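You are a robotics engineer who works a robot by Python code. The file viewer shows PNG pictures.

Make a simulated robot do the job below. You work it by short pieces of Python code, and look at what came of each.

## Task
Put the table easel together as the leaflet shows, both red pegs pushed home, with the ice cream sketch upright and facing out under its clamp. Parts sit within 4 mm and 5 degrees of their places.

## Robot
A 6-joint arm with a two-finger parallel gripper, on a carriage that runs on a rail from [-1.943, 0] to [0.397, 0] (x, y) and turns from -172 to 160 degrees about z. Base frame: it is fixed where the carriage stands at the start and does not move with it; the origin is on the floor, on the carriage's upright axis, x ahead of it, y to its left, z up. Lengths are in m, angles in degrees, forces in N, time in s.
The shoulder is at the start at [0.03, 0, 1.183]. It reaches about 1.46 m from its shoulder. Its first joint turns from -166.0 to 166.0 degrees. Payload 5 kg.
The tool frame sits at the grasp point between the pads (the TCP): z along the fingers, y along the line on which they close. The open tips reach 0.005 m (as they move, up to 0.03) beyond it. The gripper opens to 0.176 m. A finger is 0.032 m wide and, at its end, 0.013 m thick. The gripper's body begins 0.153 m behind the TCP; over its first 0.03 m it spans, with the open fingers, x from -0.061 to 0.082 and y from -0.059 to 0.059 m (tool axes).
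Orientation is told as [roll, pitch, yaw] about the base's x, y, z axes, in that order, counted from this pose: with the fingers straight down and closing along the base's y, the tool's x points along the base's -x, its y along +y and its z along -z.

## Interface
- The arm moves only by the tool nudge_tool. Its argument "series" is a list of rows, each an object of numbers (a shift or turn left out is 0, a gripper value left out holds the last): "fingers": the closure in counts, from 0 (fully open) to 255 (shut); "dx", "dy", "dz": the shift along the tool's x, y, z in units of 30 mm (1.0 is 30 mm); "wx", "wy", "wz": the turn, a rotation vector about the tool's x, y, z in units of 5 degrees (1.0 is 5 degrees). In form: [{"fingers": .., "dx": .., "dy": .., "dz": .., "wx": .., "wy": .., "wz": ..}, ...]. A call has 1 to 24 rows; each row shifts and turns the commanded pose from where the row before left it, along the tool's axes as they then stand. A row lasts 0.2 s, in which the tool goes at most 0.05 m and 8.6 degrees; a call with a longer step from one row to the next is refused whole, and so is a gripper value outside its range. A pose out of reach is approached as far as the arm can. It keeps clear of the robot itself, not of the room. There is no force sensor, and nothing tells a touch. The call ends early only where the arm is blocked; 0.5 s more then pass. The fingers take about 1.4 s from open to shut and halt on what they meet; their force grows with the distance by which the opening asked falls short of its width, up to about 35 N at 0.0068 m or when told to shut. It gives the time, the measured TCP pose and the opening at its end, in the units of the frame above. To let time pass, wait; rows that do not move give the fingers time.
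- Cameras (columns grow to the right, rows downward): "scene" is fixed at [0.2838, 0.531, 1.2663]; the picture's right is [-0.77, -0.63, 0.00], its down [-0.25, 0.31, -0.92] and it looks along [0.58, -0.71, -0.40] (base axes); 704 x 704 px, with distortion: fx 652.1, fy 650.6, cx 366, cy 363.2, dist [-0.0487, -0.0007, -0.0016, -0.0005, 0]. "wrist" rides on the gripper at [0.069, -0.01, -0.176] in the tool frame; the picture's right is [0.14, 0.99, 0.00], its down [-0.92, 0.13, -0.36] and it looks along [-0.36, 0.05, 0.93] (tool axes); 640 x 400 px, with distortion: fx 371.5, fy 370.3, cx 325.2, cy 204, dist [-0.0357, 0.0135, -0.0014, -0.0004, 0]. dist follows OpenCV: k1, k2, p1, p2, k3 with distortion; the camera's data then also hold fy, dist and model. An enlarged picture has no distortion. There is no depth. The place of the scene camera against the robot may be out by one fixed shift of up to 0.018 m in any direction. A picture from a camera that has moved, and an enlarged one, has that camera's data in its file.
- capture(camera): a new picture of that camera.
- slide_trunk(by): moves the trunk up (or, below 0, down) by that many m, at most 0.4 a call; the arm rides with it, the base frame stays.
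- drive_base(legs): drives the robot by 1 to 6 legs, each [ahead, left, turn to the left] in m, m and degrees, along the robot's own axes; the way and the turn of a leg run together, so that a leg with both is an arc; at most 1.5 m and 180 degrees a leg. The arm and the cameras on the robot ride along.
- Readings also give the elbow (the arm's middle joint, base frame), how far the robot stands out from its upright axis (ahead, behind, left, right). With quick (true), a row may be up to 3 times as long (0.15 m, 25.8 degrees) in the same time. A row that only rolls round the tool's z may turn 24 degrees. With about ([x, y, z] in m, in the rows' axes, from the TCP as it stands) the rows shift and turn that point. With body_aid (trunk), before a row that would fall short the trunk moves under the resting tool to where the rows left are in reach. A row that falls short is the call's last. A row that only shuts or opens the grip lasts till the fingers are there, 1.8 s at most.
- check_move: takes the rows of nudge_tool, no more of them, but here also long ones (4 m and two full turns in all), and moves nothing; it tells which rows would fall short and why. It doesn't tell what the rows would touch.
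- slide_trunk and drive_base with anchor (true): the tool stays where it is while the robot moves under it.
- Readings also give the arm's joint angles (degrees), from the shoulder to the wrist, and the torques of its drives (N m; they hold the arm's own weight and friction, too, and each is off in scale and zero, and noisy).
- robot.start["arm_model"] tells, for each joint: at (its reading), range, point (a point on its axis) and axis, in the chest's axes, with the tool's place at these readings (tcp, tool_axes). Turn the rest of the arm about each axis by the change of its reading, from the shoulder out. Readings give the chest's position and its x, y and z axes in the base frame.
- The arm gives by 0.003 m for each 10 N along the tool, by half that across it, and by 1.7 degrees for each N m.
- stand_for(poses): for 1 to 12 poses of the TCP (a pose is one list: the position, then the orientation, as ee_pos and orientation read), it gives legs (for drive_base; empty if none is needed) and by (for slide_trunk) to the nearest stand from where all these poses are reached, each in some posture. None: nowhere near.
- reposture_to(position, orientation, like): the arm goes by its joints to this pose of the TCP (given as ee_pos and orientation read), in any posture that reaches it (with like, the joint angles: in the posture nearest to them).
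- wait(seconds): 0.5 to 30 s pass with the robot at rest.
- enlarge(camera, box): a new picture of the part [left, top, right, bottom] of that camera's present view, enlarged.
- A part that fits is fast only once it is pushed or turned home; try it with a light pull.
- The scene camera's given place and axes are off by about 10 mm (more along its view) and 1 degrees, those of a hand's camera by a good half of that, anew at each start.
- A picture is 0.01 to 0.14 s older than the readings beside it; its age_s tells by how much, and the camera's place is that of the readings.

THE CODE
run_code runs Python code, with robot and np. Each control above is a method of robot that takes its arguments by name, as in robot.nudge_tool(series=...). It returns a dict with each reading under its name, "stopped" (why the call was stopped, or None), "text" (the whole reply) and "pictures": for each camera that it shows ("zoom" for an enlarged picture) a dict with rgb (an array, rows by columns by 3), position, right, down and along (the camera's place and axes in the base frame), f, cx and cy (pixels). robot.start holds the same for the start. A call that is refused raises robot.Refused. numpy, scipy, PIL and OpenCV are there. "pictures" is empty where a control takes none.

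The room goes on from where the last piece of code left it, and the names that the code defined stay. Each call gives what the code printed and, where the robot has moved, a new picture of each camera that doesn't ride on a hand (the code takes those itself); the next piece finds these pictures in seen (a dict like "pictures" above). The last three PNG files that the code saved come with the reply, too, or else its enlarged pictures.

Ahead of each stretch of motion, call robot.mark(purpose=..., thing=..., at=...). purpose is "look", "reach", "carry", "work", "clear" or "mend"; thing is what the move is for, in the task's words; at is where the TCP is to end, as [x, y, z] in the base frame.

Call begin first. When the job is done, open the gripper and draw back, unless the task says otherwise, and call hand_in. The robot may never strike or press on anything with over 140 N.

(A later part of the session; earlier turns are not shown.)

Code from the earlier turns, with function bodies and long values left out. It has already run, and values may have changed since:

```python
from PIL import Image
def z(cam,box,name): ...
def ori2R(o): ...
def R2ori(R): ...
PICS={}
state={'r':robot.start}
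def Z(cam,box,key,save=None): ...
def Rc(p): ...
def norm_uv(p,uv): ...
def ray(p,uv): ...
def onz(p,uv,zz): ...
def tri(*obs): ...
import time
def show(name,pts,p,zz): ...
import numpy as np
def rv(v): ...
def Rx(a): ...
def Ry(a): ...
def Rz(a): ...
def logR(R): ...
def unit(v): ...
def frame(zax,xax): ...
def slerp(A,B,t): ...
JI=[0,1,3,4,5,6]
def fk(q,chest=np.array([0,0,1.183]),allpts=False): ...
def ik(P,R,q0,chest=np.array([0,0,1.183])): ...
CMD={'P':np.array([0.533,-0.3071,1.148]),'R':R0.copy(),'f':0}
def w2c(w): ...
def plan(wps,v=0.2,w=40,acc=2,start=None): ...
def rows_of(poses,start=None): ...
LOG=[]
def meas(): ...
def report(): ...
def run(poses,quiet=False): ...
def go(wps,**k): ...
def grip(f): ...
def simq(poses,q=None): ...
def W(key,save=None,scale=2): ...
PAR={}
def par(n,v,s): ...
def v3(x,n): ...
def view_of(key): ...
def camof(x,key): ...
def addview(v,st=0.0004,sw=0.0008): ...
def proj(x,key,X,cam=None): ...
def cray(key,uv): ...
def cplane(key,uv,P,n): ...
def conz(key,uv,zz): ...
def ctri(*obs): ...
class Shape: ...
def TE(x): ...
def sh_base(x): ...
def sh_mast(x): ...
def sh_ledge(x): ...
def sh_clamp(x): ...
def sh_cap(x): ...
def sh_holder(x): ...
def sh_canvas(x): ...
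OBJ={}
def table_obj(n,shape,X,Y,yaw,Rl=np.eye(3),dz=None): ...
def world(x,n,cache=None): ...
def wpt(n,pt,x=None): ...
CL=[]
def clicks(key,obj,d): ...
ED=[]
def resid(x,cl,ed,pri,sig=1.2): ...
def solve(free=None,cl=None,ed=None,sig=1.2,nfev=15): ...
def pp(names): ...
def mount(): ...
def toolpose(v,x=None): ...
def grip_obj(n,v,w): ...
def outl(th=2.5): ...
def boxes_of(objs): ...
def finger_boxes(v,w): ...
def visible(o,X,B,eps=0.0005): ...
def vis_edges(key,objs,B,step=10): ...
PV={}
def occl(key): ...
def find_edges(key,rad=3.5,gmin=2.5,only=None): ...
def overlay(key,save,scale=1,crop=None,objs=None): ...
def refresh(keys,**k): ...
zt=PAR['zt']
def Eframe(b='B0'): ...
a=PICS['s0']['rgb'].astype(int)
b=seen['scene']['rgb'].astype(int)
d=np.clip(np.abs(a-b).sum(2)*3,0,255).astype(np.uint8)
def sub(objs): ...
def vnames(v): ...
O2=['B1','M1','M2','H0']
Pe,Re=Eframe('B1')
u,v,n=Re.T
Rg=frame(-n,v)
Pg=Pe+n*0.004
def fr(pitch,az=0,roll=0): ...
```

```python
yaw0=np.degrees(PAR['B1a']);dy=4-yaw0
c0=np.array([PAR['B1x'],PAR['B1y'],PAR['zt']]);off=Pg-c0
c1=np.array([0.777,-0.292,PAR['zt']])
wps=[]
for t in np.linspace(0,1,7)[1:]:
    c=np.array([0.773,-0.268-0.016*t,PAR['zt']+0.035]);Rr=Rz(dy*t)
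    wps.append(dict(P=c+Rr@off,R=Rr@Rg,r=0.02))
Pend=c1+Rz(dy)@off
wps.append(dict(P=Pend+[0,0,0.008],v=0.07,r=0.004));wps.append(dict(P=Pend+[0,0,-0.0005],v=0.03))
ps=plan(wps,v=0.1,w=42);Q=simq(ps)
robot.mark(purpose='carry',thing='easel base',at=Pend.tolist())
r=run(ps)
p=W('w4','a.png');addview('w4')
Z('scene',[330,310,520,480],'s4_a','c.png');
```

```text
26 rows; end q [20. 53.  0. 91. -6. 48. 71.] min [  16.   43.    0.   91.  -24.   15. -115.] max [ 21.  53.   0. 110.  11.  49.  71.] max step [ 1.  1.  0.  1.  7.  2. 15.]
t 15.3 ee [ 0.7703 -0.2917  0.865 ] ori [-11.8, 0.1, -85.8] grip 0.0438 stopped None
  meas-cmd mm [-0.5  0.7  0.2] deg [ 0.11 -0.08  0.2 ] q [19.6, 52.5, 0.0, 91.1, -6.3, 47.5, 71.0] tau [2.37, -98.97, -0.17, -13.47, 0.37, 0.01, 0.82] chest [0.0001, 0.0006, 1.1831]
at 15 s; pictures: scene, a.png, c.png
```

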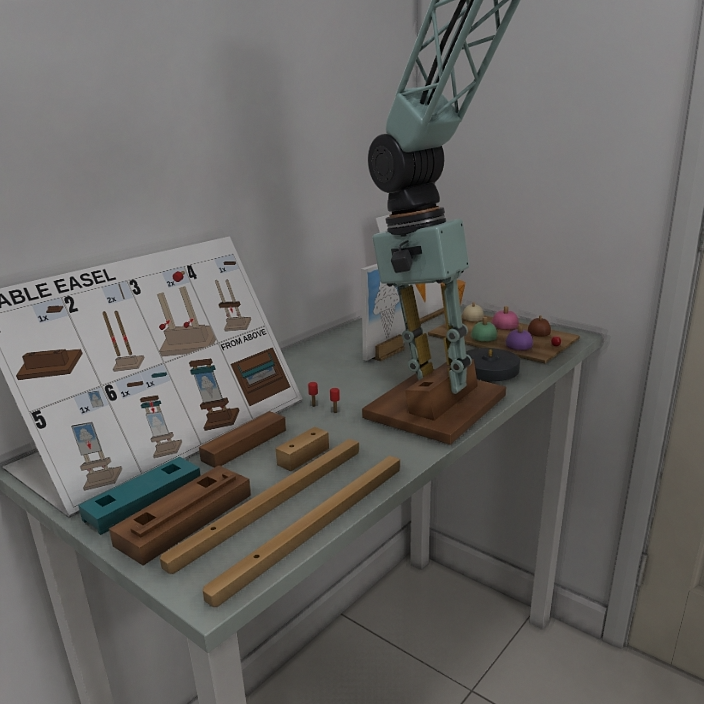

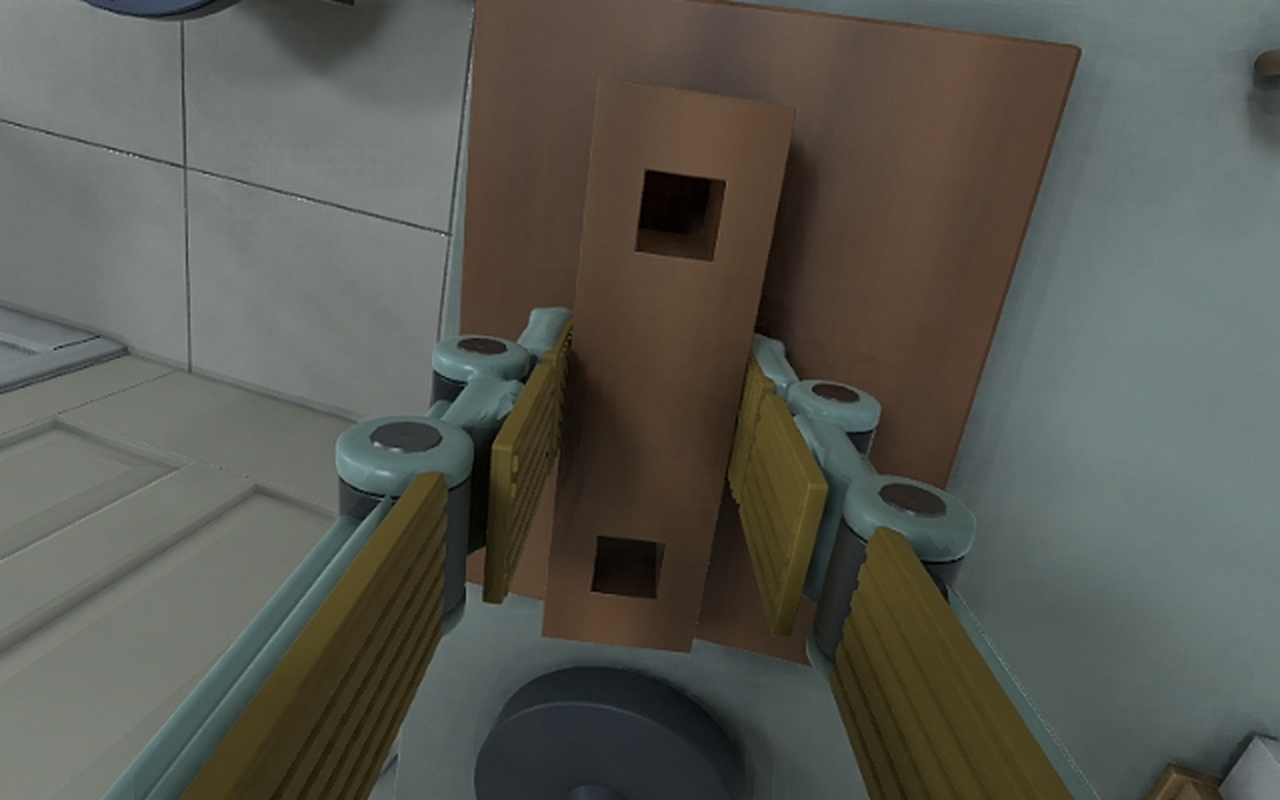

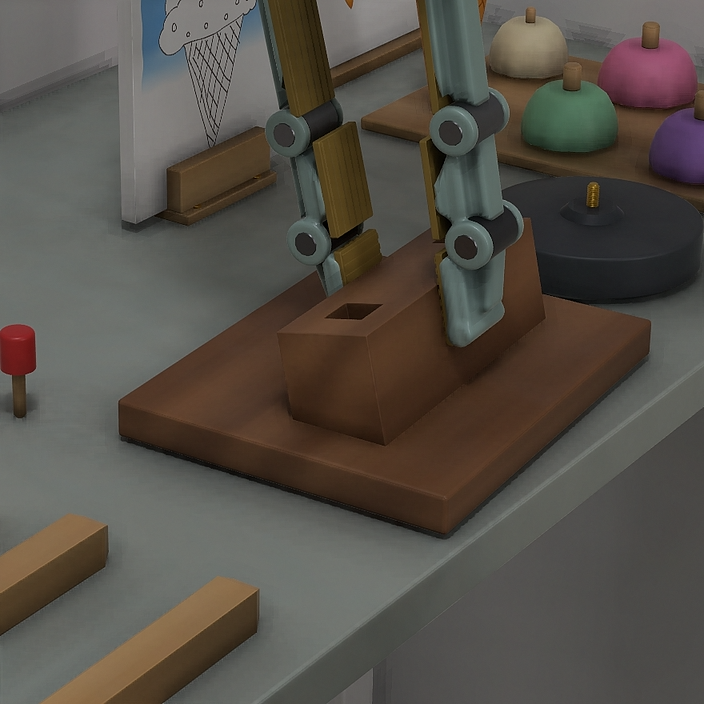

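```python
robot.mark(purpose='clear',thing='easel base',at=(CMD['P']-CMD['R'][:,2]*0.06).tolist())
r=grip(w2c(0.062))
p=W('w5');addview('w5')
Z('wrist',[210,20,470,185],'w5_a');Z('wrist',[210,200,470,365],'w5_b');Z('scene',[350,320,520,460],'s5_a')
table_obj('B2',sh_base,0.777,-0.292,4)
grip_obj('G5','w5',r['grip_width'])
for k in ('w5_a','w5_b','s5_a'): PV[k]=(['B2'],[],('w5',0.062))
def fit(objs,keys,free,rads=(8,4,3)):
    for rad in rads:
        refresh(keys,rad=rad)
        e=solve(free,cl=[c for c in CL if c[0] in keys and c[1] in objs],ed=[e for e in ED if e[0] in keys and e[1] in objs],sig=2.0,nfev=8)
    print('rms',round(e,2));pp(free)
fit(['B2'],['w5_a','w5_b','s5_a'],['B2x','B2y','B2a']+vnames('w5'))
def mast_grasp(m,d,al=35,low=0.0025):
    s,P,R=world(PAR,m);ax=R[:,2];dn=R[:,0]     # ax: foot -> top, dn: down
    zax=dn*np.cos(np.radians(al))-ax*np.sin(np.radians(al));Rg=frame(zax,-ax)
    tipc=P+ax*d;tipc[2]=PAR['zt']+low+0.016*np.sin(np.radians(al))
    return tipc-zax*0.030,Rg
Pm,Rm=mast_grasp('M1',0.100);print(Pm,R2ori(Rm))
n=-CMD['R'][:,2]
ps=plan([dict(P=CMD['P']+n*0.075,r=0.03,v=0.15),dict(P=Pm+[0,-0.015,0.145],R=Rm,f=w2c(0.04))],v=0.22);Q=simq(ps)
robot.mark(purpose='reach',thing='first mast',at=Pm.tolist())
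r=run(ps)
p=W('w6','a.png');addview('w6')
overlay('w5_a','b.png',2);overlay('s5_a','c.png',1)
```

```text
t 15.8 ee [ 0.7698 -0.2919  0.866 ] ori [-11.8, 0.1, -85.9] grip 0.0613 stopped None
  meas-cmd mm [-1.   0.5  1.2] deg [ 0.11 -0.08  0.1 ] q [19.7, 52.5, 0.0, 91.1, -6.3, 47.5, 71.0] tau [1.81, -95.77, -1.28, -10.69, 0.52, -0.4, 0.73] chest [-0.0, 0.0006, 1.1831]
rms 0.42
B2x=776.7±0.1  B2y=-289.9±0.1  B2a=73.5±0.7  w5t0=-0.1±0.1  w5t1=0.4±0.1  w5t2=-0.0±0.1  w5w0=-0.1±0.7  w5w1=-0.2±0.7  w5w2=0.3±0.7
[0.7128 0.1156 0.8346] [ -0.      35.     -88.7002]
14 rows; end q [  7.  39.   0. 115.  52.  46.  37.] min [ 7. 39.  0. 89. -6. 46. 37.] max [ 20.  52.   0. 115.  52.  53.  71.] max step [2. 2. 0. 3. 7. 2. 5.]
t 19.1 ee [0.7125 0.0989 0.9814] ori [-0.3, 34.5, -89.1] grip 0.0403 stopped None
  meas-cmd mm [-0.3 -1.7  1.8] deg [-0.5   0.24 -0.23] q [7.3, 39.3, 0.0, 114.6, 51.9, 45.6, 38.0] tau [2.19, -76.56, 0.0, -9.66, 1.21, 0.22, 0.64] chest [0.0001, 0.0005, 1.1831]
at 19 s; pictures: scene, a.png, b.png, c.png
```

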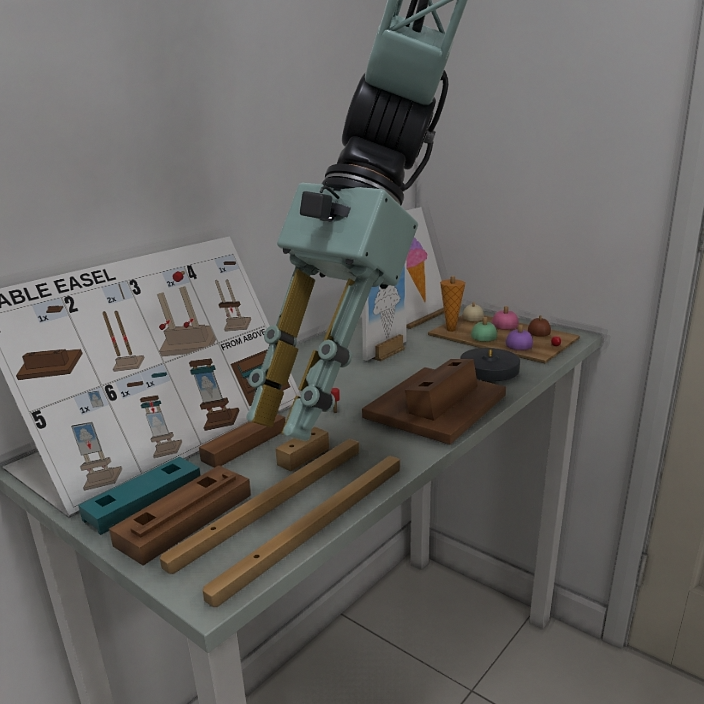

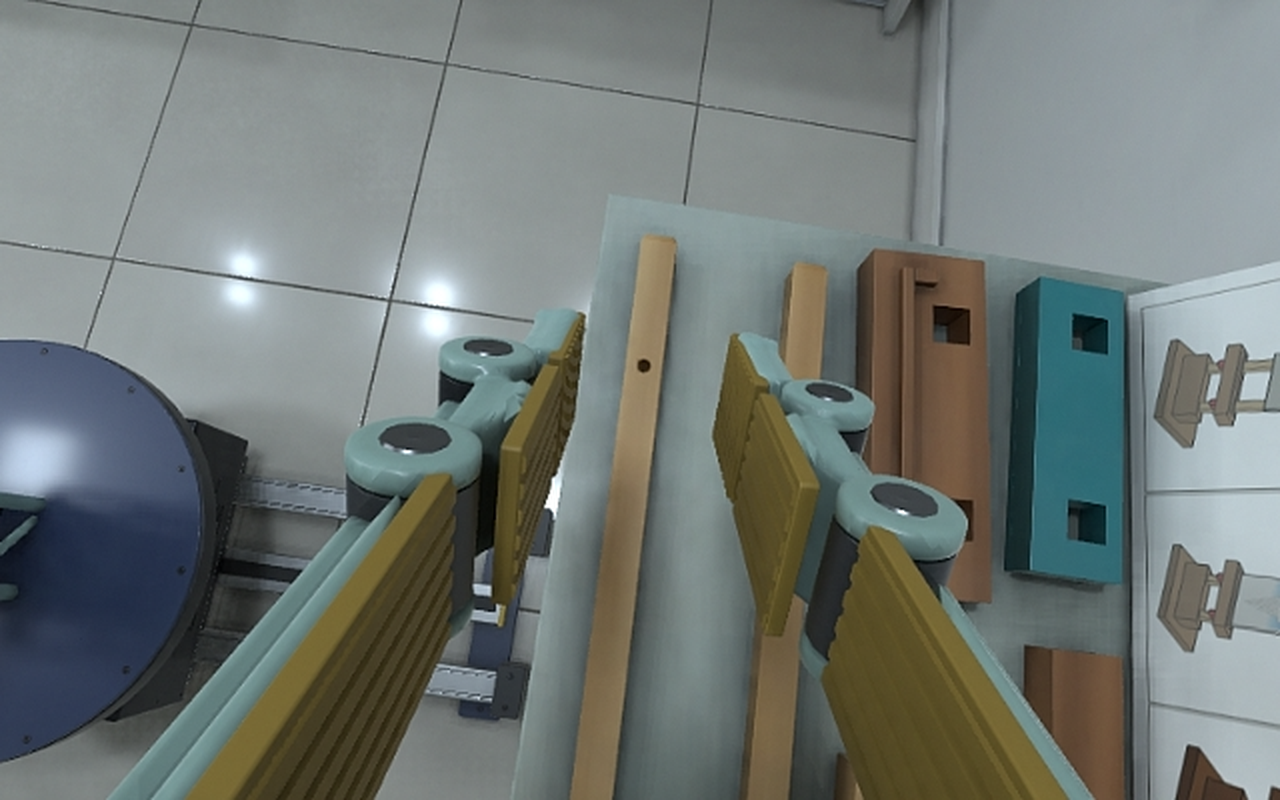

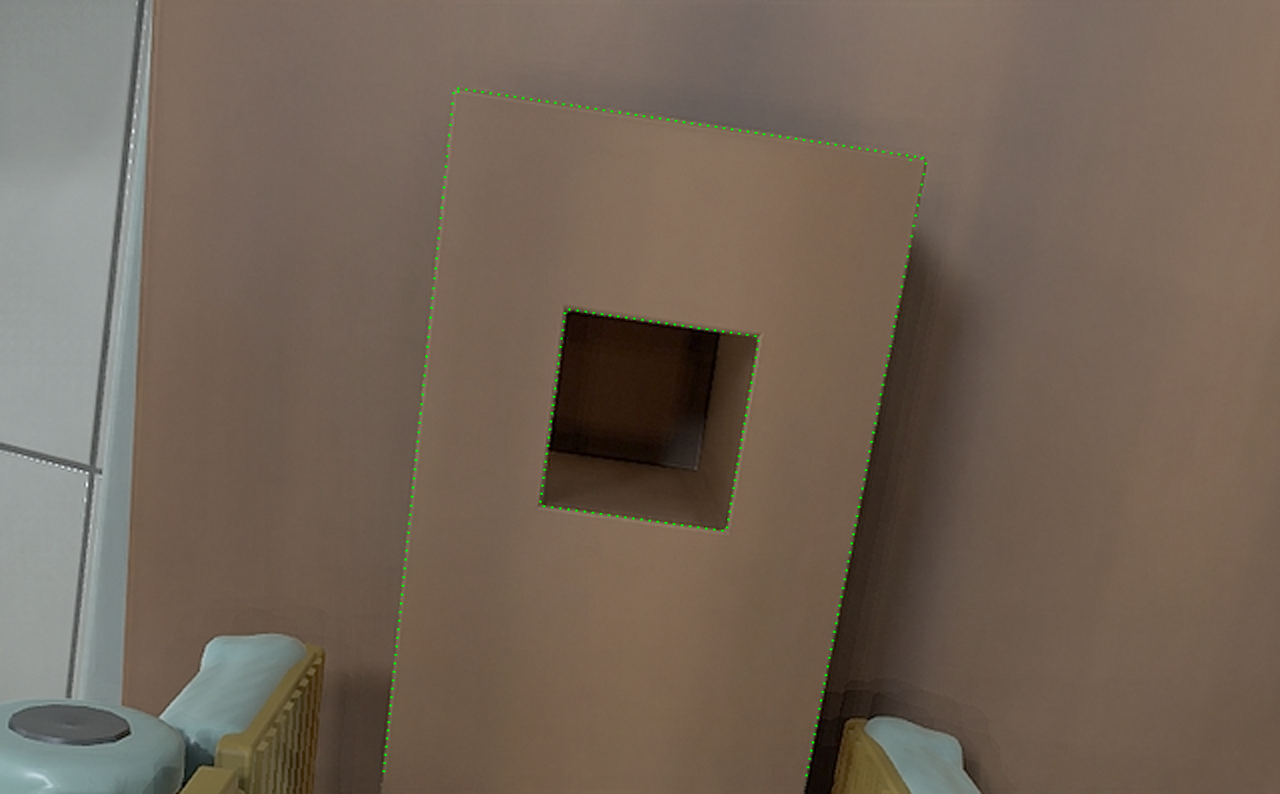

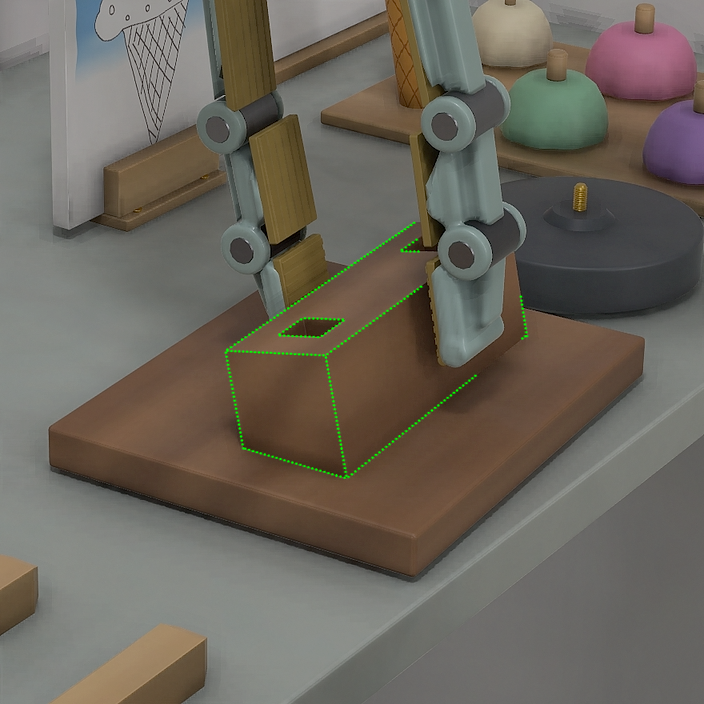

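```python
Z('wrist',[270,100,450,212],'w6_a');Z('wrist',[410,110,600,230],'w6_b');Z('wrist',[420,220,640,360],'w6_c');Z('scene',[350,330,520,460],'s6_a')
O=['B2','M1','M2','L0','C0','K0','H0']
for k in ('w6_a','w6_b','w6_c','s6_a'): PV[k]=(O,[],('w6',0.04))
refresh(['w6_a','w6_b','w6_c','s6_a'],rad=7)
solve(vnames('w6'),cl=[],ed=[e for e in ED if e[0].startswith('w6')]);pp(vnames('w6'))
refresh(list(PV),rad=3)
t0=time.time();print(solve(sig=2.5,nfev=5),time.time()-t0);pp(PAR)
overlay('w6_b','b.png',2)
robot.mark(purpose='reach',thing='first mast',at=Pm.tolist())
r=robot.slide_trunk(by=-0.1);state['r']=r;CMD['P']=CMD['P']+[0,0,-0.1];report()
p=W('w7','a.png');addview('w7')
```

```text
w6t0=-1.0±0.2  w6t1=-0.2±0.2  w6t2=-0.2±0.1  w6w0=1.4±0.6  w6w1=-1.6±0.5  w6w2=-1.7±0.3
0.5021626569570502 32.741305351257324
st0=-31.4±0.9  sw0=11.8±0.4  wt0=0.6±0.2  ww0=-4.0±0.6  st1=-2.8±1.0  sw1=0.2±0.9  wt1=-1.6±0.3  ww1=-2.4±0.6  st2=19.3±0.7  sw2=18.7±0.5  wt2=4.8±0.6  ww2=-0.3±1.0  zt=798.2±0.8  pa=79.1±0.4  pb=99.5±0.4  ph=19.8±0.1  bx=-7.0±0.3  bz=63.0±0.1  ba=21.9±0.0  bb=75.0±0.1  hs=48.1±0.1  hh=9.3±0.0  hu=0.0±0.0  mw=9.0±0.0  ml=335.6±0.4  mc=5.2±0.1  me=6.3±0.0  mh=70.4±0.1  mr=3.6±0.0  la=29.0±0.0  lb=85.0±0.1  lh=25.7±0.1  lu=11.0±0.1  lhh=9.6±0.0  lipf=-16.0±0.7  lipb=-11.0±10.0  lipy=73.7±0.4  liph=5.2±0.6  lsy=66.5±1.2  lsb=0.9±0.9  ca=22.8±0.0  cb=75.0±0.1  ch=23.7±0.1  cu=4.7±0.1  chh=9.6±0.0  cf=6.0±10.0  ka=17.0±0.0  kb=70.0±0.1  kh=23.7±0.1  oa=14.0±0.0  ob=39.9±0.1  oh=27.7±0.1  oy=22.0±0.0  va=4.6±0.1  vb=64.8±1.2  vh=178.1±3.2  vz=10.1±8.4  th=208.4±0.8  B0x=781.3±0.4  B0y=-237.9±0.2  B0a=3076.1±1.0  M1x=711.4±0.4  M1y=233.2±0.6  M1a=20.2±1.0  M2x=789.4±0.5  M2y=230.8±0.6  M2a=13.3±1.0  L0x=852.5±0.4  L0y=156.4±0.5  L0a=50.6±1.1  C0x=929.3±0.5  C0y=165.0±0.5  C0a=-21.3±1.2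  K0x=934.8±0.4  K0y=-13.8±0.4  K0a=11.8±1.3  H0x=841.6±0.3  H0y=-43.5±0.3  H0a=1.2±1.2  V0x=986.1±13.0  V0y=-426.5±16.9  V0a=2.2±3.1  w0t0=0.2±0.3  w0w0=-0.2±0.6  w0t1=0.9±0.3  w0w1=1.4±0.6  w0t2=0.1±0.3  w0w2=1.7±0.5  w1t0=0.2±0.3  w1w0=-0.1±0.6  w1t1=-0.5±0.2  w1w1=0.1±0.6  w1t2=0.3±0.2  w1w2=-1.5±0.5  gx=16.0±0.2  ghx=17.5±0.3  ghx2=17.4±0.4  G1ty=42.8±0.2  G1tz=28.6±0.8  G1hy=42.6±3.0  G1hz=-15.0±20.0  G1ky=60.8±0.2  G1kz=-15.7±0.8  G1jy=62.2±0.4  G1jz=-65.6±0.8  G0ty=88.3±0.4  G0tz=5.0±0.6  G0hy=88.0±3.0  G0hz=-15.0±20.0  G0ky=106.0±0.7  G0kz=-39.7±0.9  G0jy=108.1±1.7  G0jz=-90.4±0.9  w2t0=-0.1±0.3  w2w0=0.3±0.6  w2t1=-0.4±0.2  w2w1=-0.3±0.6  w2t2=-0.4±0.2  w2w2=-0.7±0.6  B1x=769.9±0.4  B1y=-264.4±0.2  B1a=3076.6±1.1  G2ty=33.3±0.5  G2tz=20.0±15.0  G2hy=33.3±3.0  G2hz=-15.0±20.0  G2ky=51.4±0.6  G2kz=-15.7±1.0  G2jy=52.5±0.5  G2jz=-65.4±1.0  w3t0=-0.0±0.4  w3w0=0.0±0.8  w3t1=0.0±0.4  w3w1=-0.0±0.8  w3t2=0.0±0.4  w3w2=0.0±0.8  w4t0=0.0±0.4  w4w0=-0.0±0.8  w4t1=0.0±0.4  w4w1=-0.0±0.8  w4t2=0.0±0.4  w4w2=-0.0±0.8  w5t0=0.1±0.3  w5w0=-0.2±0.7  w5t1=0.0±0.3  w5w1=-0.2±0.8  w5t2=-0.0±0.2  w5w2=0.6±0.6  B2x=776.7±0.4  B2y=-290.3±0.2  B2a=71.1±1.1  G5ty=30.6±0.5  G5tz=20.0±15.0  G5hy=30.6±3.0  G5hz=-15.0±20.0  G5ky=42.6±10.0  G5kz=-20.0±20.0  G5jy=42.6±20.0  G5jz=-60.0±30.0  w6t0=-0.2±0.3  w6w0=0.7±0.7  w6t1=-0.0±0.4  w6w1=-0.6±0.7  w6t2=-0.0±0.3  w6w2=-0.1±0.5
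t 20.9 ee [0.7134 0.1003 0.8807] ori [-0.4, 34.9, -89.2] grip 0.0403 stopped None
  meas-cmd mm [ 0.6 -0.3  1.1] deg [-0.11  0.33 -0.27] q [7.5, 39.4, 0.0, 114.5, 52.1, 45.8, 37.7] tau [2.73, -78.81, 0.59, -9.23, 1.26, 0.35, 0.96] chest [0.001, -0.0003, 1.0842]
at 21 s; pictures: scene, b.png, a.png
```

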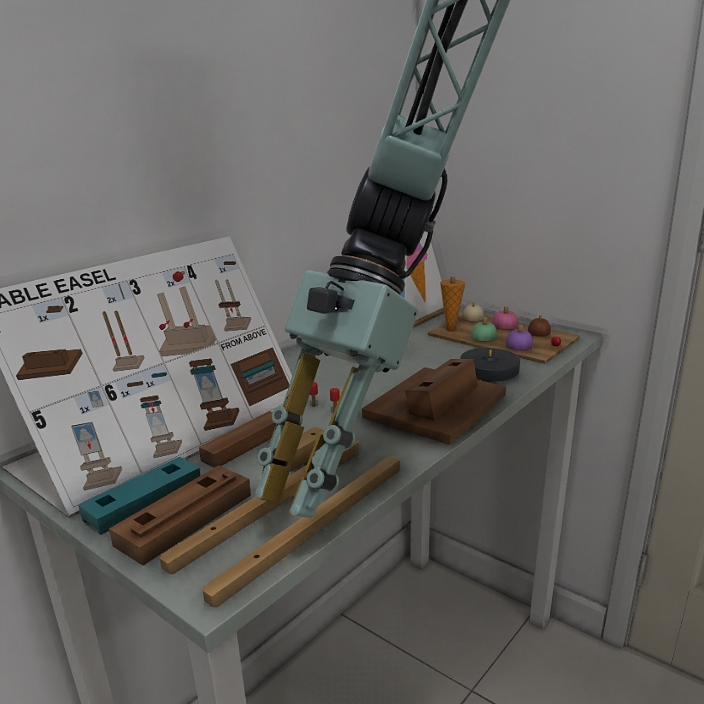

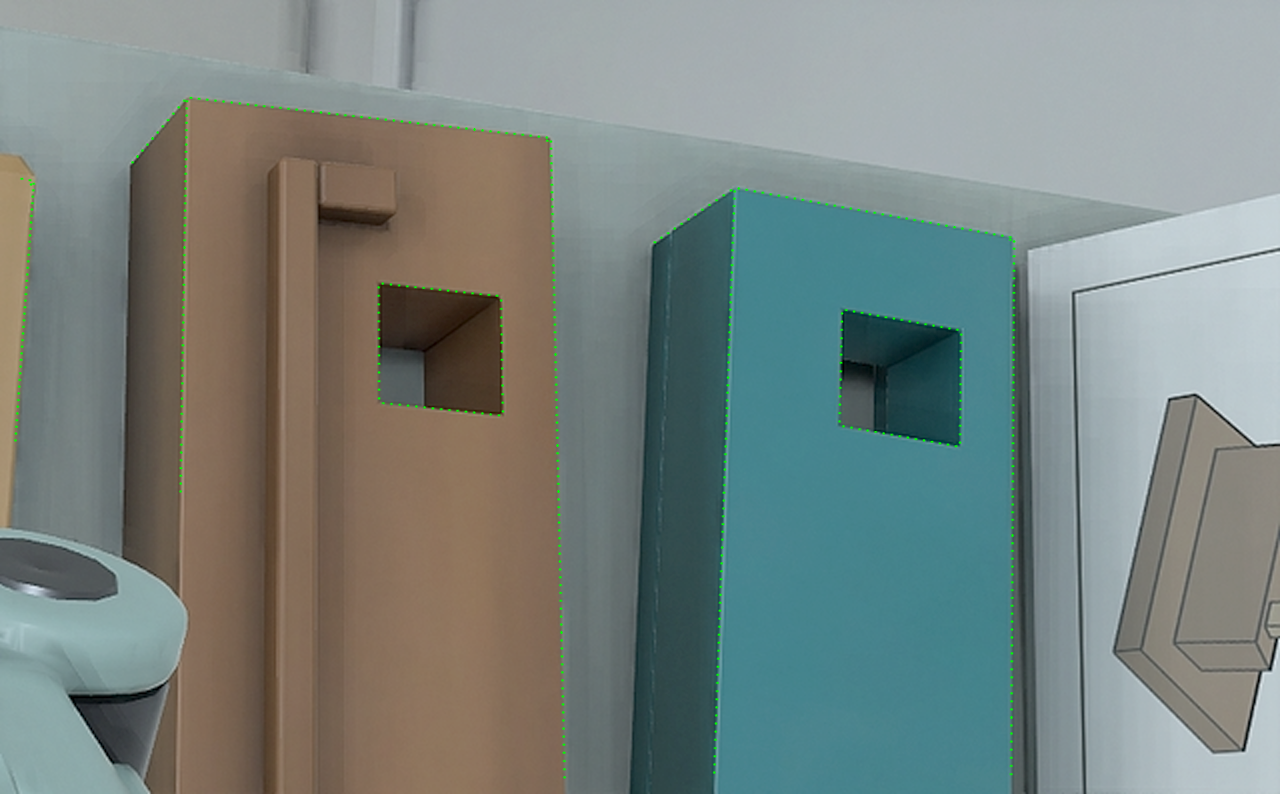

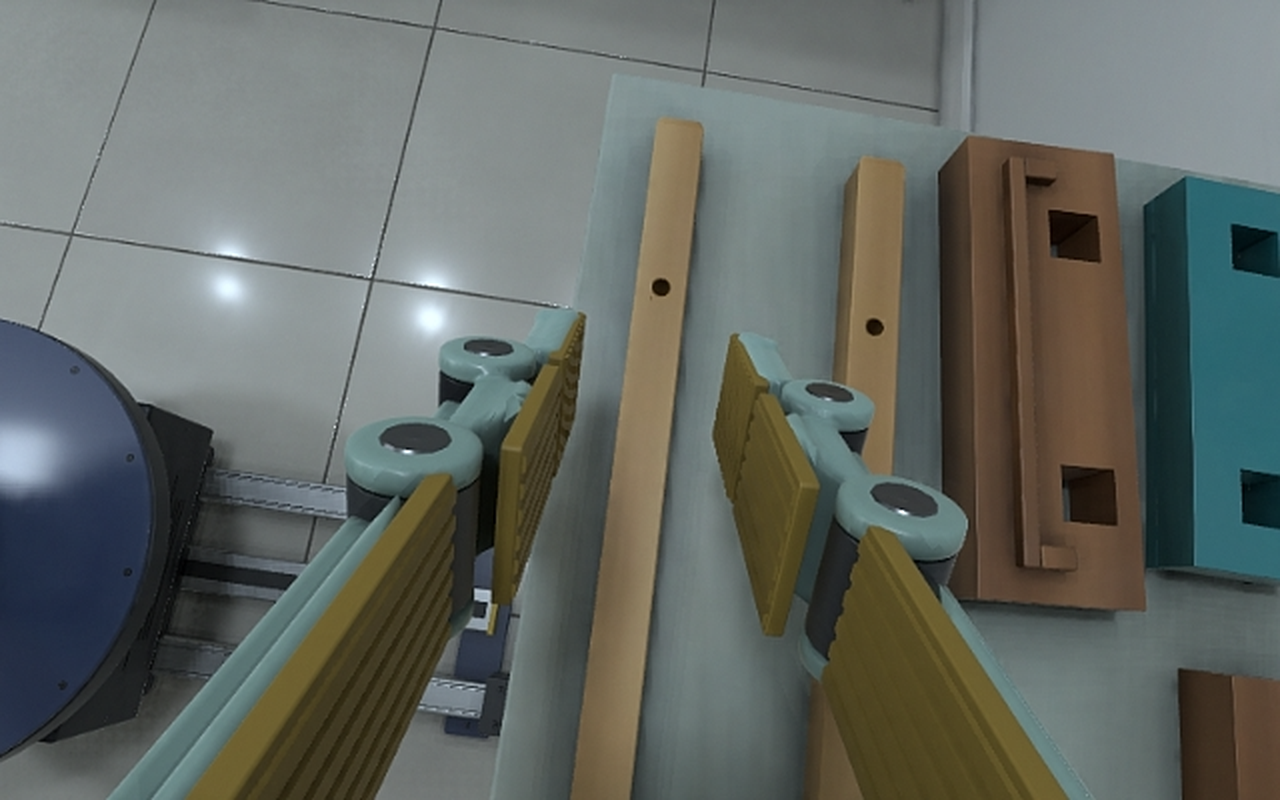

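```python
CH=np.array([0,0,1.083])
def simq(poses,q=None):
    q=np.array(state['r']['joint angles'] if q is None else q); Q=[];ch=np.array([0,0,state['r']['chest position'][2]])
    for p,r,f in poses:
        q,e=ik(p,r,q,ch); Q.append(q)
    Q=np.array(Q); print(len(poses),'rows; end q',np.round(Q[-1]),'min',np.round(Q.min(0)),'max',np.round(Q.max(0)),'max step',np.round(np.abs(np.diff(Q,axis=0)).max(0)) if len(Q)>1 else '')
    return Q
Z('wrist',[290,45,490,170],'w7_a');Z('wrist',[440,55,640,180],'w7_b');Z('wrist',[440,200,640,325],'w7_c')
for k in ('w7_a','w7_b','w7_c'): PV[k]=(O,[],('w7',0.04))
fit(O,['w7_a','w7_b','w7_c'],vnames('w7'))
Pm,Rm=mast_grasp('M1',0.100,low=0.003)
robot.mark(purpose='reach',thing='first mast',at=Pm.tolist())
r=go([dict(P=Pm,R=Rm,f=w2c(0.034))],v=0.08)
p=W('w8','a.png');addview('w8')
Z('scene',[230,450,390,590],'s8_a','b.png');
```

```text
rms 0.69
w7t0=0.1±0.1  w7t1=-1.0±0.1  w7t2=-0.5±0.1  w7w0=0.5±0.4  w7w1=0.6±0.4  w7w2=0.7±0.2
t 22.2 ee [0.7142 0.1155 0.8355] ori [-0.4, 35.0, -89.2] grip 0.035 stopped None
  meas-cmd mm [ 0.4 -0.5  0.6] deg [-0.01  0.33 -0.13] q [6.2, 43.1, 0.0, 114.9, 56.2, 43.1, 33.6] tau [3.3, -82.2, 0.65, -6.92, 1.02, 0.24, 0.71] chest [0.0009, -0.0002, 1.0841]
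at 22 s; pictures: scene, a.png, b.png
```

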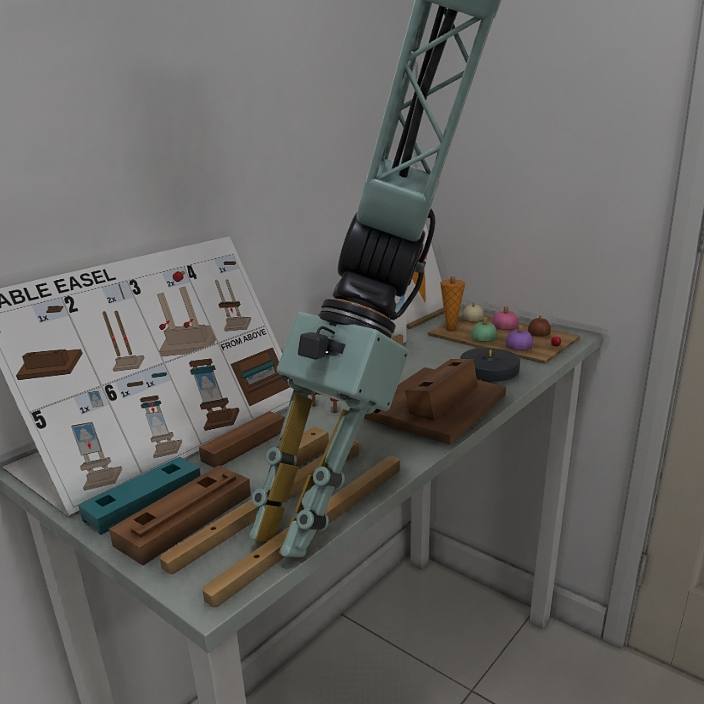

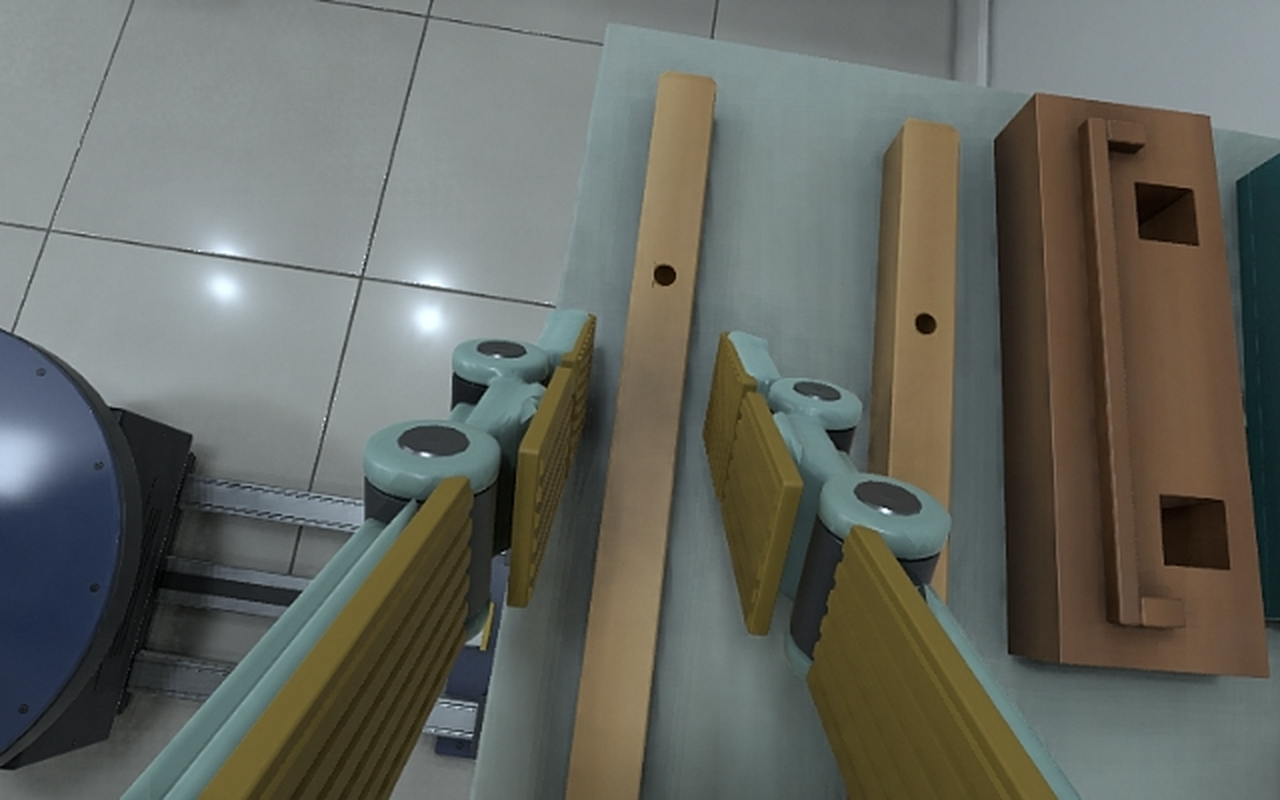

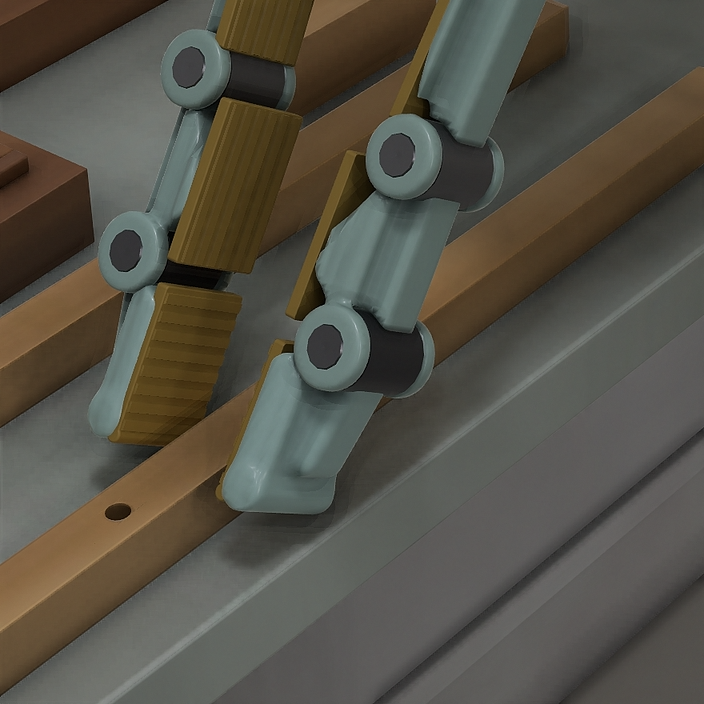

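```python
Z('wrist',[290,25,490,150],'w8_a');Z('wrist',[440,40,640,165],'w8_b');Z('wrist',[440,220,640,345],'w8_c')
for k in ('w8_a','w8_b','w8_c'): PV[k]=(O,[],('w8',0.035))
fit(O,['w8_a','w8_b','w8_c'],vnames('w8'))
grip_obj('G8','w8',0.035)
clicks('s8_a','G8',{'k+-':(125,250),'j+-':(188,67),'k++':(324,347),'j++':(397,154)})
CL[-4:]=[(k,o,p[:2]+('+' if p[2]=='-' else '-'),uv) for k,o,p,uv in CL[-4:]]
print(CL[-4:],toolpose('w8')[1])
r=grip(255)
p=W('w9');addview('w9')
def inv(T): return (-T[1].T@T[0],T[1].T)
def mul(A,B): return (A[0]+A[1]@B[0],A[1]@B[1])
Tt=toolpose('w8',PAR);Tm=world(PAR,'M1')[1:]
Ttm=mul(inv(Tt),Tm);print(Ttm)
Ttm=(np.array([Ttm[0][0],0,Ttm[0][2]]),frame([-np.cos(np.radians(35)),0,-np.sin(np.radians(35))],Ttm[1][:,0]*[1,0,1]));print(Ttm)
def mast_target(side,up,b='B2'):
    Pe,Re=Eframe(b);return (Pe+Re@np.array([0,side*PAR['hs'],up]),Re)
Th=mul(mast_target(-1,0.02),inv(Ttm));print(Th[0],R2ori(Th[1]))
def trace(ps,pts):
    for i,(P,R,f) in enumerate(ps):
        if i%3==0 or i==len(ps)-1: print(i,np.round(P,3),*[np.round(P+R@q,3) for q in pts])
foot=Ttm[0];top=Ttm[0]+Ttm[1][:,2]*0.336
ps=plan([dict(P=CMD['P']+[0,0,0.09],v=0.15,r=0.06),dict(P=Th[0]+[-0.01,0.03,0.06],R=Th[1],r=0.05),dict(P=Th[0],v=0.1)],v=0.2,w=35);Q=simq(ps);print(np.round(Q[::2,JI]));trace(ps,[foot,top])
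```

```text
rms 0.7
w8t0=-0.1±0.1  w8t1=-0.1±0.1  w8t2=-0.6±0.1  w8w0=1.5±0.4  w8w1=0.3±0.4  w8w2=-1.3±0.2
[('s8_a', 'G8', 'k++', array([125., 250.])), ('s8_a', 'G8', 'j++', array([188.,  67.])), ('s8_a', 'G8', 'k+-', array([324., 347.])), ('s8_a', 'G8', 'j+-', array([397., 154.]))] [[-0.0119  0.9998 -0.0157]
 [ 0.8203  0.0187  0.5717]
 [ 0.5719 -0.0061 -0.8203]]
t 23.0 ee [0.7142 0.1153 0.8357] ori [-0.3, 34.9, -89.2] grip 0.0179 stopped None
  meas-cmd mm [ 0.4 -0.7  0.8] deg [-0.1   0.24 -0.18] q [6.2, 43.0, 0.0, 115.0, 56.2, 43.1, 33.6] tau [1.91, -79.72, 0.7, -6.57, 1.16, 0.29, 0.84] chest [0.0009, -0.0003, 1.0841]
(array([0.0802, 0.0001, 0.0895]), array([[-0.5731,  0.0034, -0.8195],
       [ 0.0056,  1.    ,  0.0002],
       [ 0.8195, -0.0045, -0.5731]]))
(array([0.0802, 0.    , 0.0895]), array([[-0.5736,  0.    , -0.8192],
       [ 0.    ,  1.    ,  0.    ],
       [ 0.8192,  0.    , -0.5736]]))
[ 0.7748 -0.3386  1.0008] [  0.     -43.0589   4.0754]
24 rows; end q [  34.   29.    0.  121.  103.   26. -135.] min [   6.   22.    0.  113.   28.   17. -135.] max [ 34.  42.   0. 122. 103.  46.  39.] max step [ 3.  3.  0.  1. 13.  3. 21.]
[[   6.   42.  115.   56.   43.   34.]
 [   6.   38.  115.   52.   46.   39.]
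 [   7.   34.  113.   43.   45.   38.]
 [   9.   31.  113.   36.   42.   31.]
 [  11.   29.  114.   31.   37.   23.]
 [  13.   26.  116.   28.   32.   12.]
 [  15.   24.  118.   29.   25.   -4.]
 [  19.   23.  120.   39.   20.  -27.]
 [  24.   22.  121.   60.   17.  -64.]
 [  29.   22.  122.   85.   20. -103.]
 [  33.   26.  122.   98.   25. -128.]
 [  34.   29.  121.  103.   26. -134.]]
0 [0.714 0.116 0.845] [0.711 0.233 0.817] [ 0.718 -0.103  0.817]
3 [0.716 0.099 0.921] [0.709 0.215 0.889] [ 0.733 -0.12   0.903]
6 [0.725 0.024 0.954] [0.7   0.128 0.899] [ 0.792 -0.184  0.983]
9 [ 0.734 -0.05   0.978] [0.7   0.034 0.9  ] [ 0.836 -0.229  1.058]
12 [ 0.743 -0.125  1.002] [ 0.708 -0.064  0.904] [ 0.862 -0.258  1.132]
15 [ 0.752 -0.2    1.026] [ 0.727 -0.165  0.914] [ 0.866 -0.278  1.198]
18 [ 0.761 -0.275  1.049] [ 0.753 -0.265  0.93 ] [ 0.85  -0.295  1.25 ]
21 [ 0.772 -0.33   1.018] [ 0.774 -0.33   0.898] [ 0.844 -0.325  1.227]
23 [ 0.775 -0.339  1.001] [ 0.777 -0.338  0.881] [ 0.847 -0.333  1.209]
at 23 s; pictures: scene, 078_zoom.png, 079_zoom.png, 080_zoom.png
```

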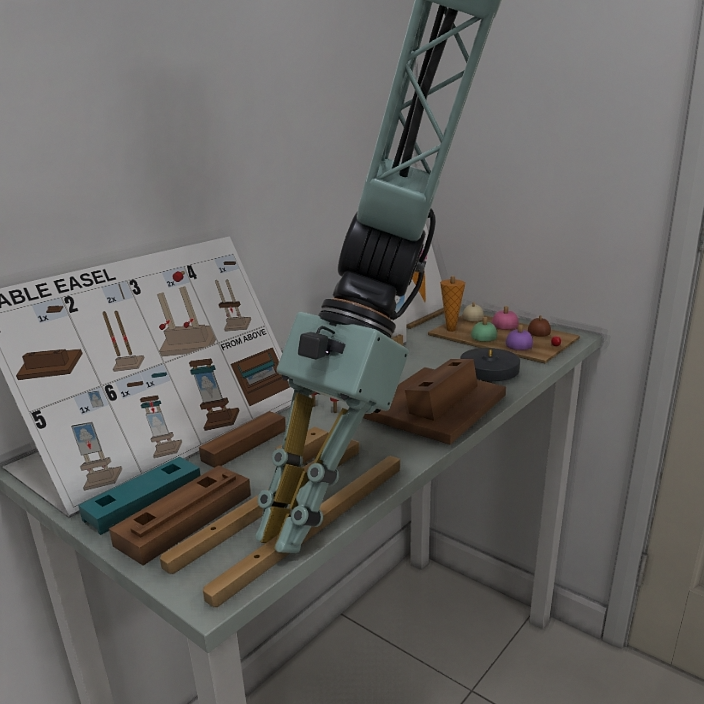

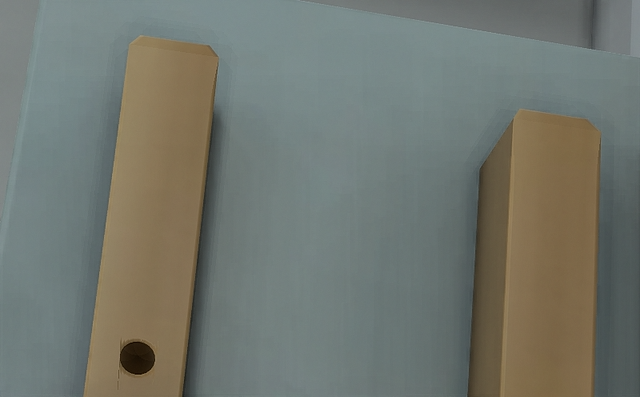

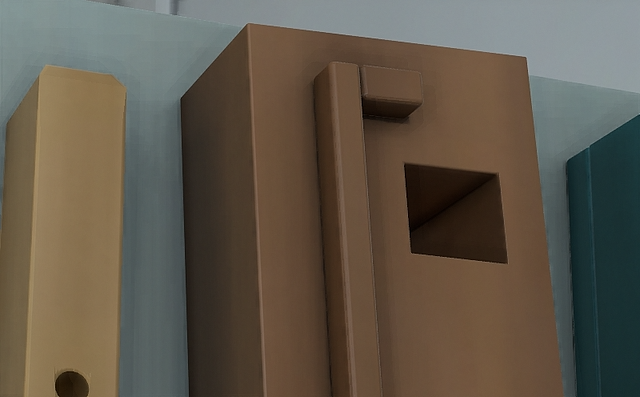

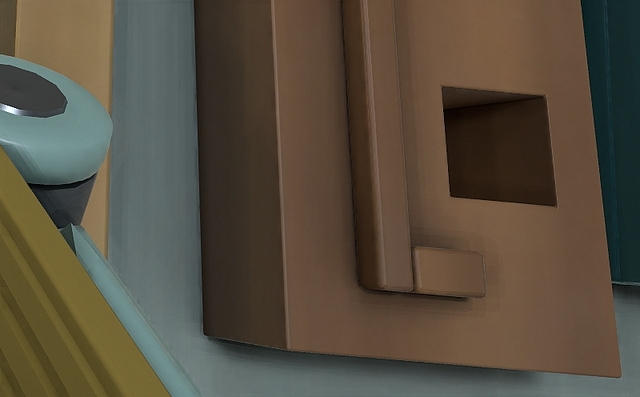

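```python
print(robot.check_move(series=rows_of(ps))['text'])
robot.mark(purpose='carry',thing='first mast',at=mul(mast_target(-1,-0.04),inv(Ttm))[0].tolist())
r=run(ps)
p=W('w10','a.png');addview('w10')
Z('wrist',[230,0,450,137],'w10_a','b.png');Z('wrist',[260,90,420,190],'w10_b')
Z('scene',[390,290,520,420],'s10_a','c.png');Z('scene',[340,100,560,320],'s10_b');
```

```text
every row is in reach
t 28.4 ee [ 0.7758 -0.3385  1.0015] ori [-0.1, -43.0, 4.0] grip 0.0179 stopped None
  meas-cmd mm [1.  0.1 0.7] deg [-0.08  0.05 -0.14] q [34.3, 29.0, 0.0, 121.0, 103.3, 25.6, -134.7] tau [2.83, -68.82, -0.7, -14.14, 1.06, 0.32, 0.81] chest [0.0008, -0.0003, 1.0841]
at 28 s; pictures: scene, a.png, b.png, c.png
```

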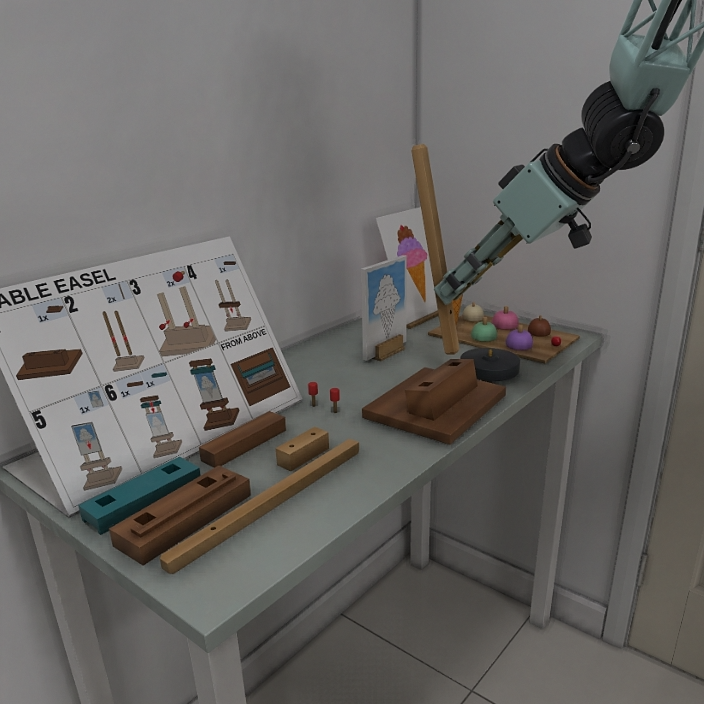

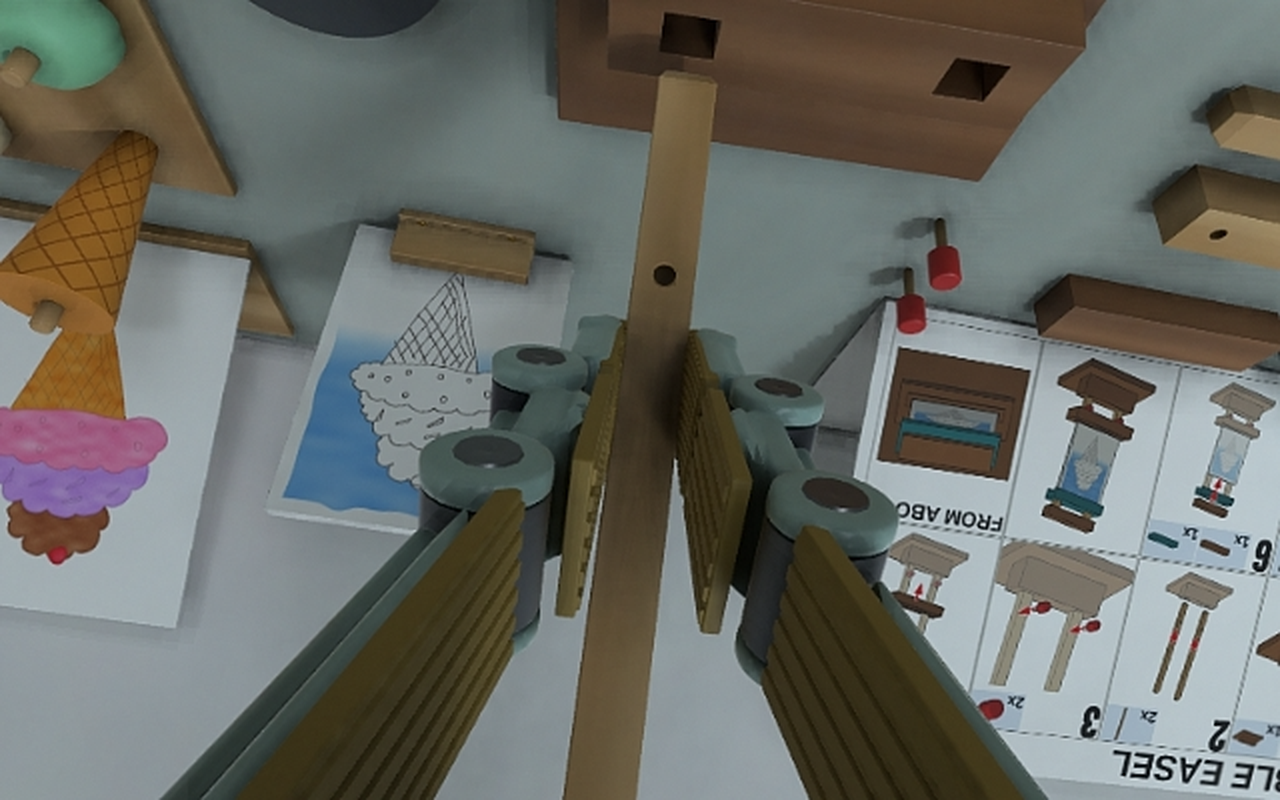

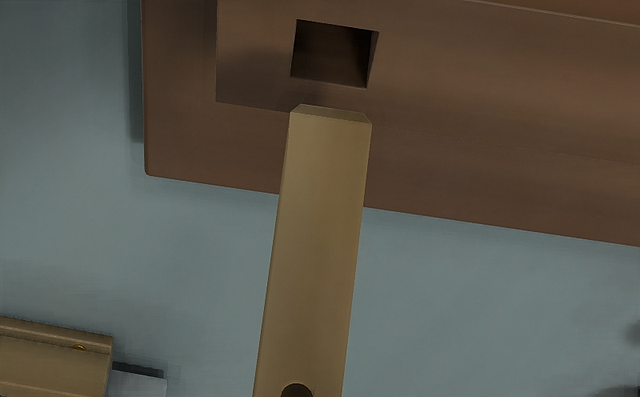

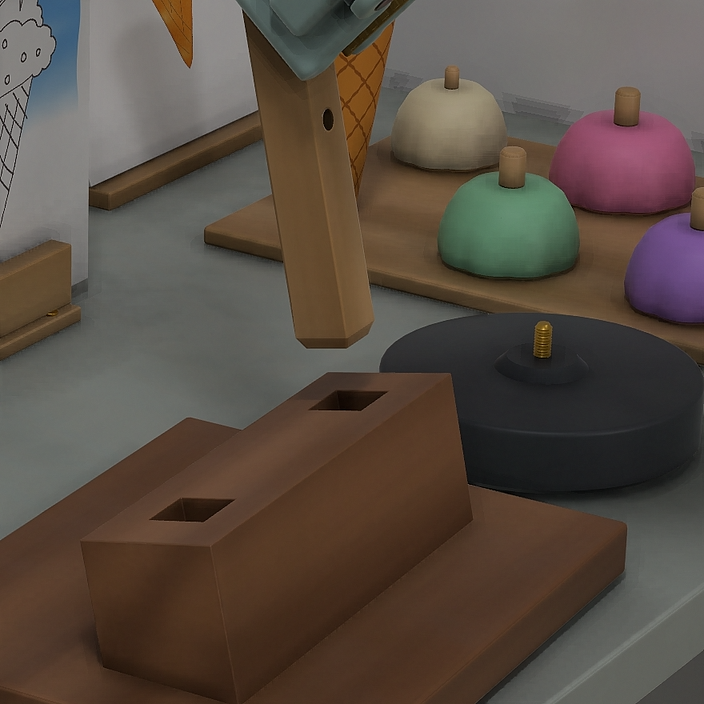

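```python
par('mc0',0.003,0.003);par('me0',0.0063,0.003);PAR['mc']=0.006
def sh_mast(x):
    s=Shape();w=x['mw'];s.box('m',[-w,-w,x['mc0']],[w,w,x['ml']-x['mc']])
    s.sq('e0',[0,0,0],x['me0']);s.sq('e1',[0,0,x['ml']],x['me'])
    s.b.append((np.array([0,0,x['ml']/2]),np.eye(3),np.array([x['me'],x['me'],x['ml']/2])))
    s.circ('o',[-w,0,x['mh']],x['mr'],[0,1,0],[0,0,1]); return s
for m in ('M1','M2'): OBJ[m]=(sh_mast,OBJ[m][1])
CL[:]=[c for c in CL if not(c[1] in('M1','M2') and c[2][0]=='m')]
def free_obj(n,shape,T,st=0.005,sw=0.05):
    for i in range(3): par(f'{n}t{i}',0,st);par(f'{n}w{i}',0,sw)
    P,R=np.array(T[0]),np.array(T[1])
    OBJ[n]=(shape,lambda x:(P+R@v3(x,n+'t'),R@rv(v3(x,n+'w'))))
def rel(n,T):
    P,R=world(PAR,n)[1:];print(n,'offset mm (u,v,n)',np.round(1000*T[1].T@(P-T[0]),2),'deg',np.round(np.degrees(logR(T[1].T@R)),2))
free_obj('Ma',sh_mast,mul(toolpose('w10'),Ttm))
Z('wrist',[120,95,320,270],'w10_c');Z('wrist',[420,90,560,178],'w10_d');Z('wrist',[420,0,640,137],'w10_e')
Z('scene',[340,245,460,375],'s10_c')
O10=['B2','Ma','K0','H0','M2']
for k in ('w10_a','w10_b','w10_e','s10_a','s10_b'): PV[k]=(O10,[],('w10',0.018))
fit(O10,['w10_a','w10_b','w10_e','s10_a','s10_b'],vnames('w10')+vnames('Ma')+['mc0','me0','mc','me'],rads=(6,4,3))
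rel('Ma',mast_target(-1,0))
print('in hand',mul(inv(toolpose('w10',PAR)),world(PAR,'Ma')[1:]))
overlay('w10_a','a.png',2);overlay('s10_a','b.png',1)
Image.fromarray(PICS['w10_c']['rgb']).resize((1280,794),Image.LANCZOS).save('c.png')
```

```text
rms 0.58
w10t0=0.2±0.1  w10t1=-0.7±0.1  w10t2=-0.0±0.1  w10w0=0.4±0.5  w10w1=2.0±0.3  w10w2=0.6±0.3  Mat0=0.7±0.1  Mat1=0.0±0.1  Mat2=-0.3±0.0  Maw0=2.2±0.7  Maw1=0.2±0.7  Maw2=0.7±2.3  mc0=3.9±0.1  me0=7.2±0.1  mc=5.6±0.1  me=6.1±0.1
Ma offset mm (u,v,n) [ 0.16  0.96 19.71] deg [ 0.19  0.13 -0.15]
in hand (array([0.0799, 0.0002, 0.0902]), array([[-0.574 , -0.0016, -0.8188],
       [-0.001 ,  1.    , -0.0012],
       [ 0.8188,  0.0002, -0.574 ]]))
at 28 s; pictures: a.png, b.png, c.png
```

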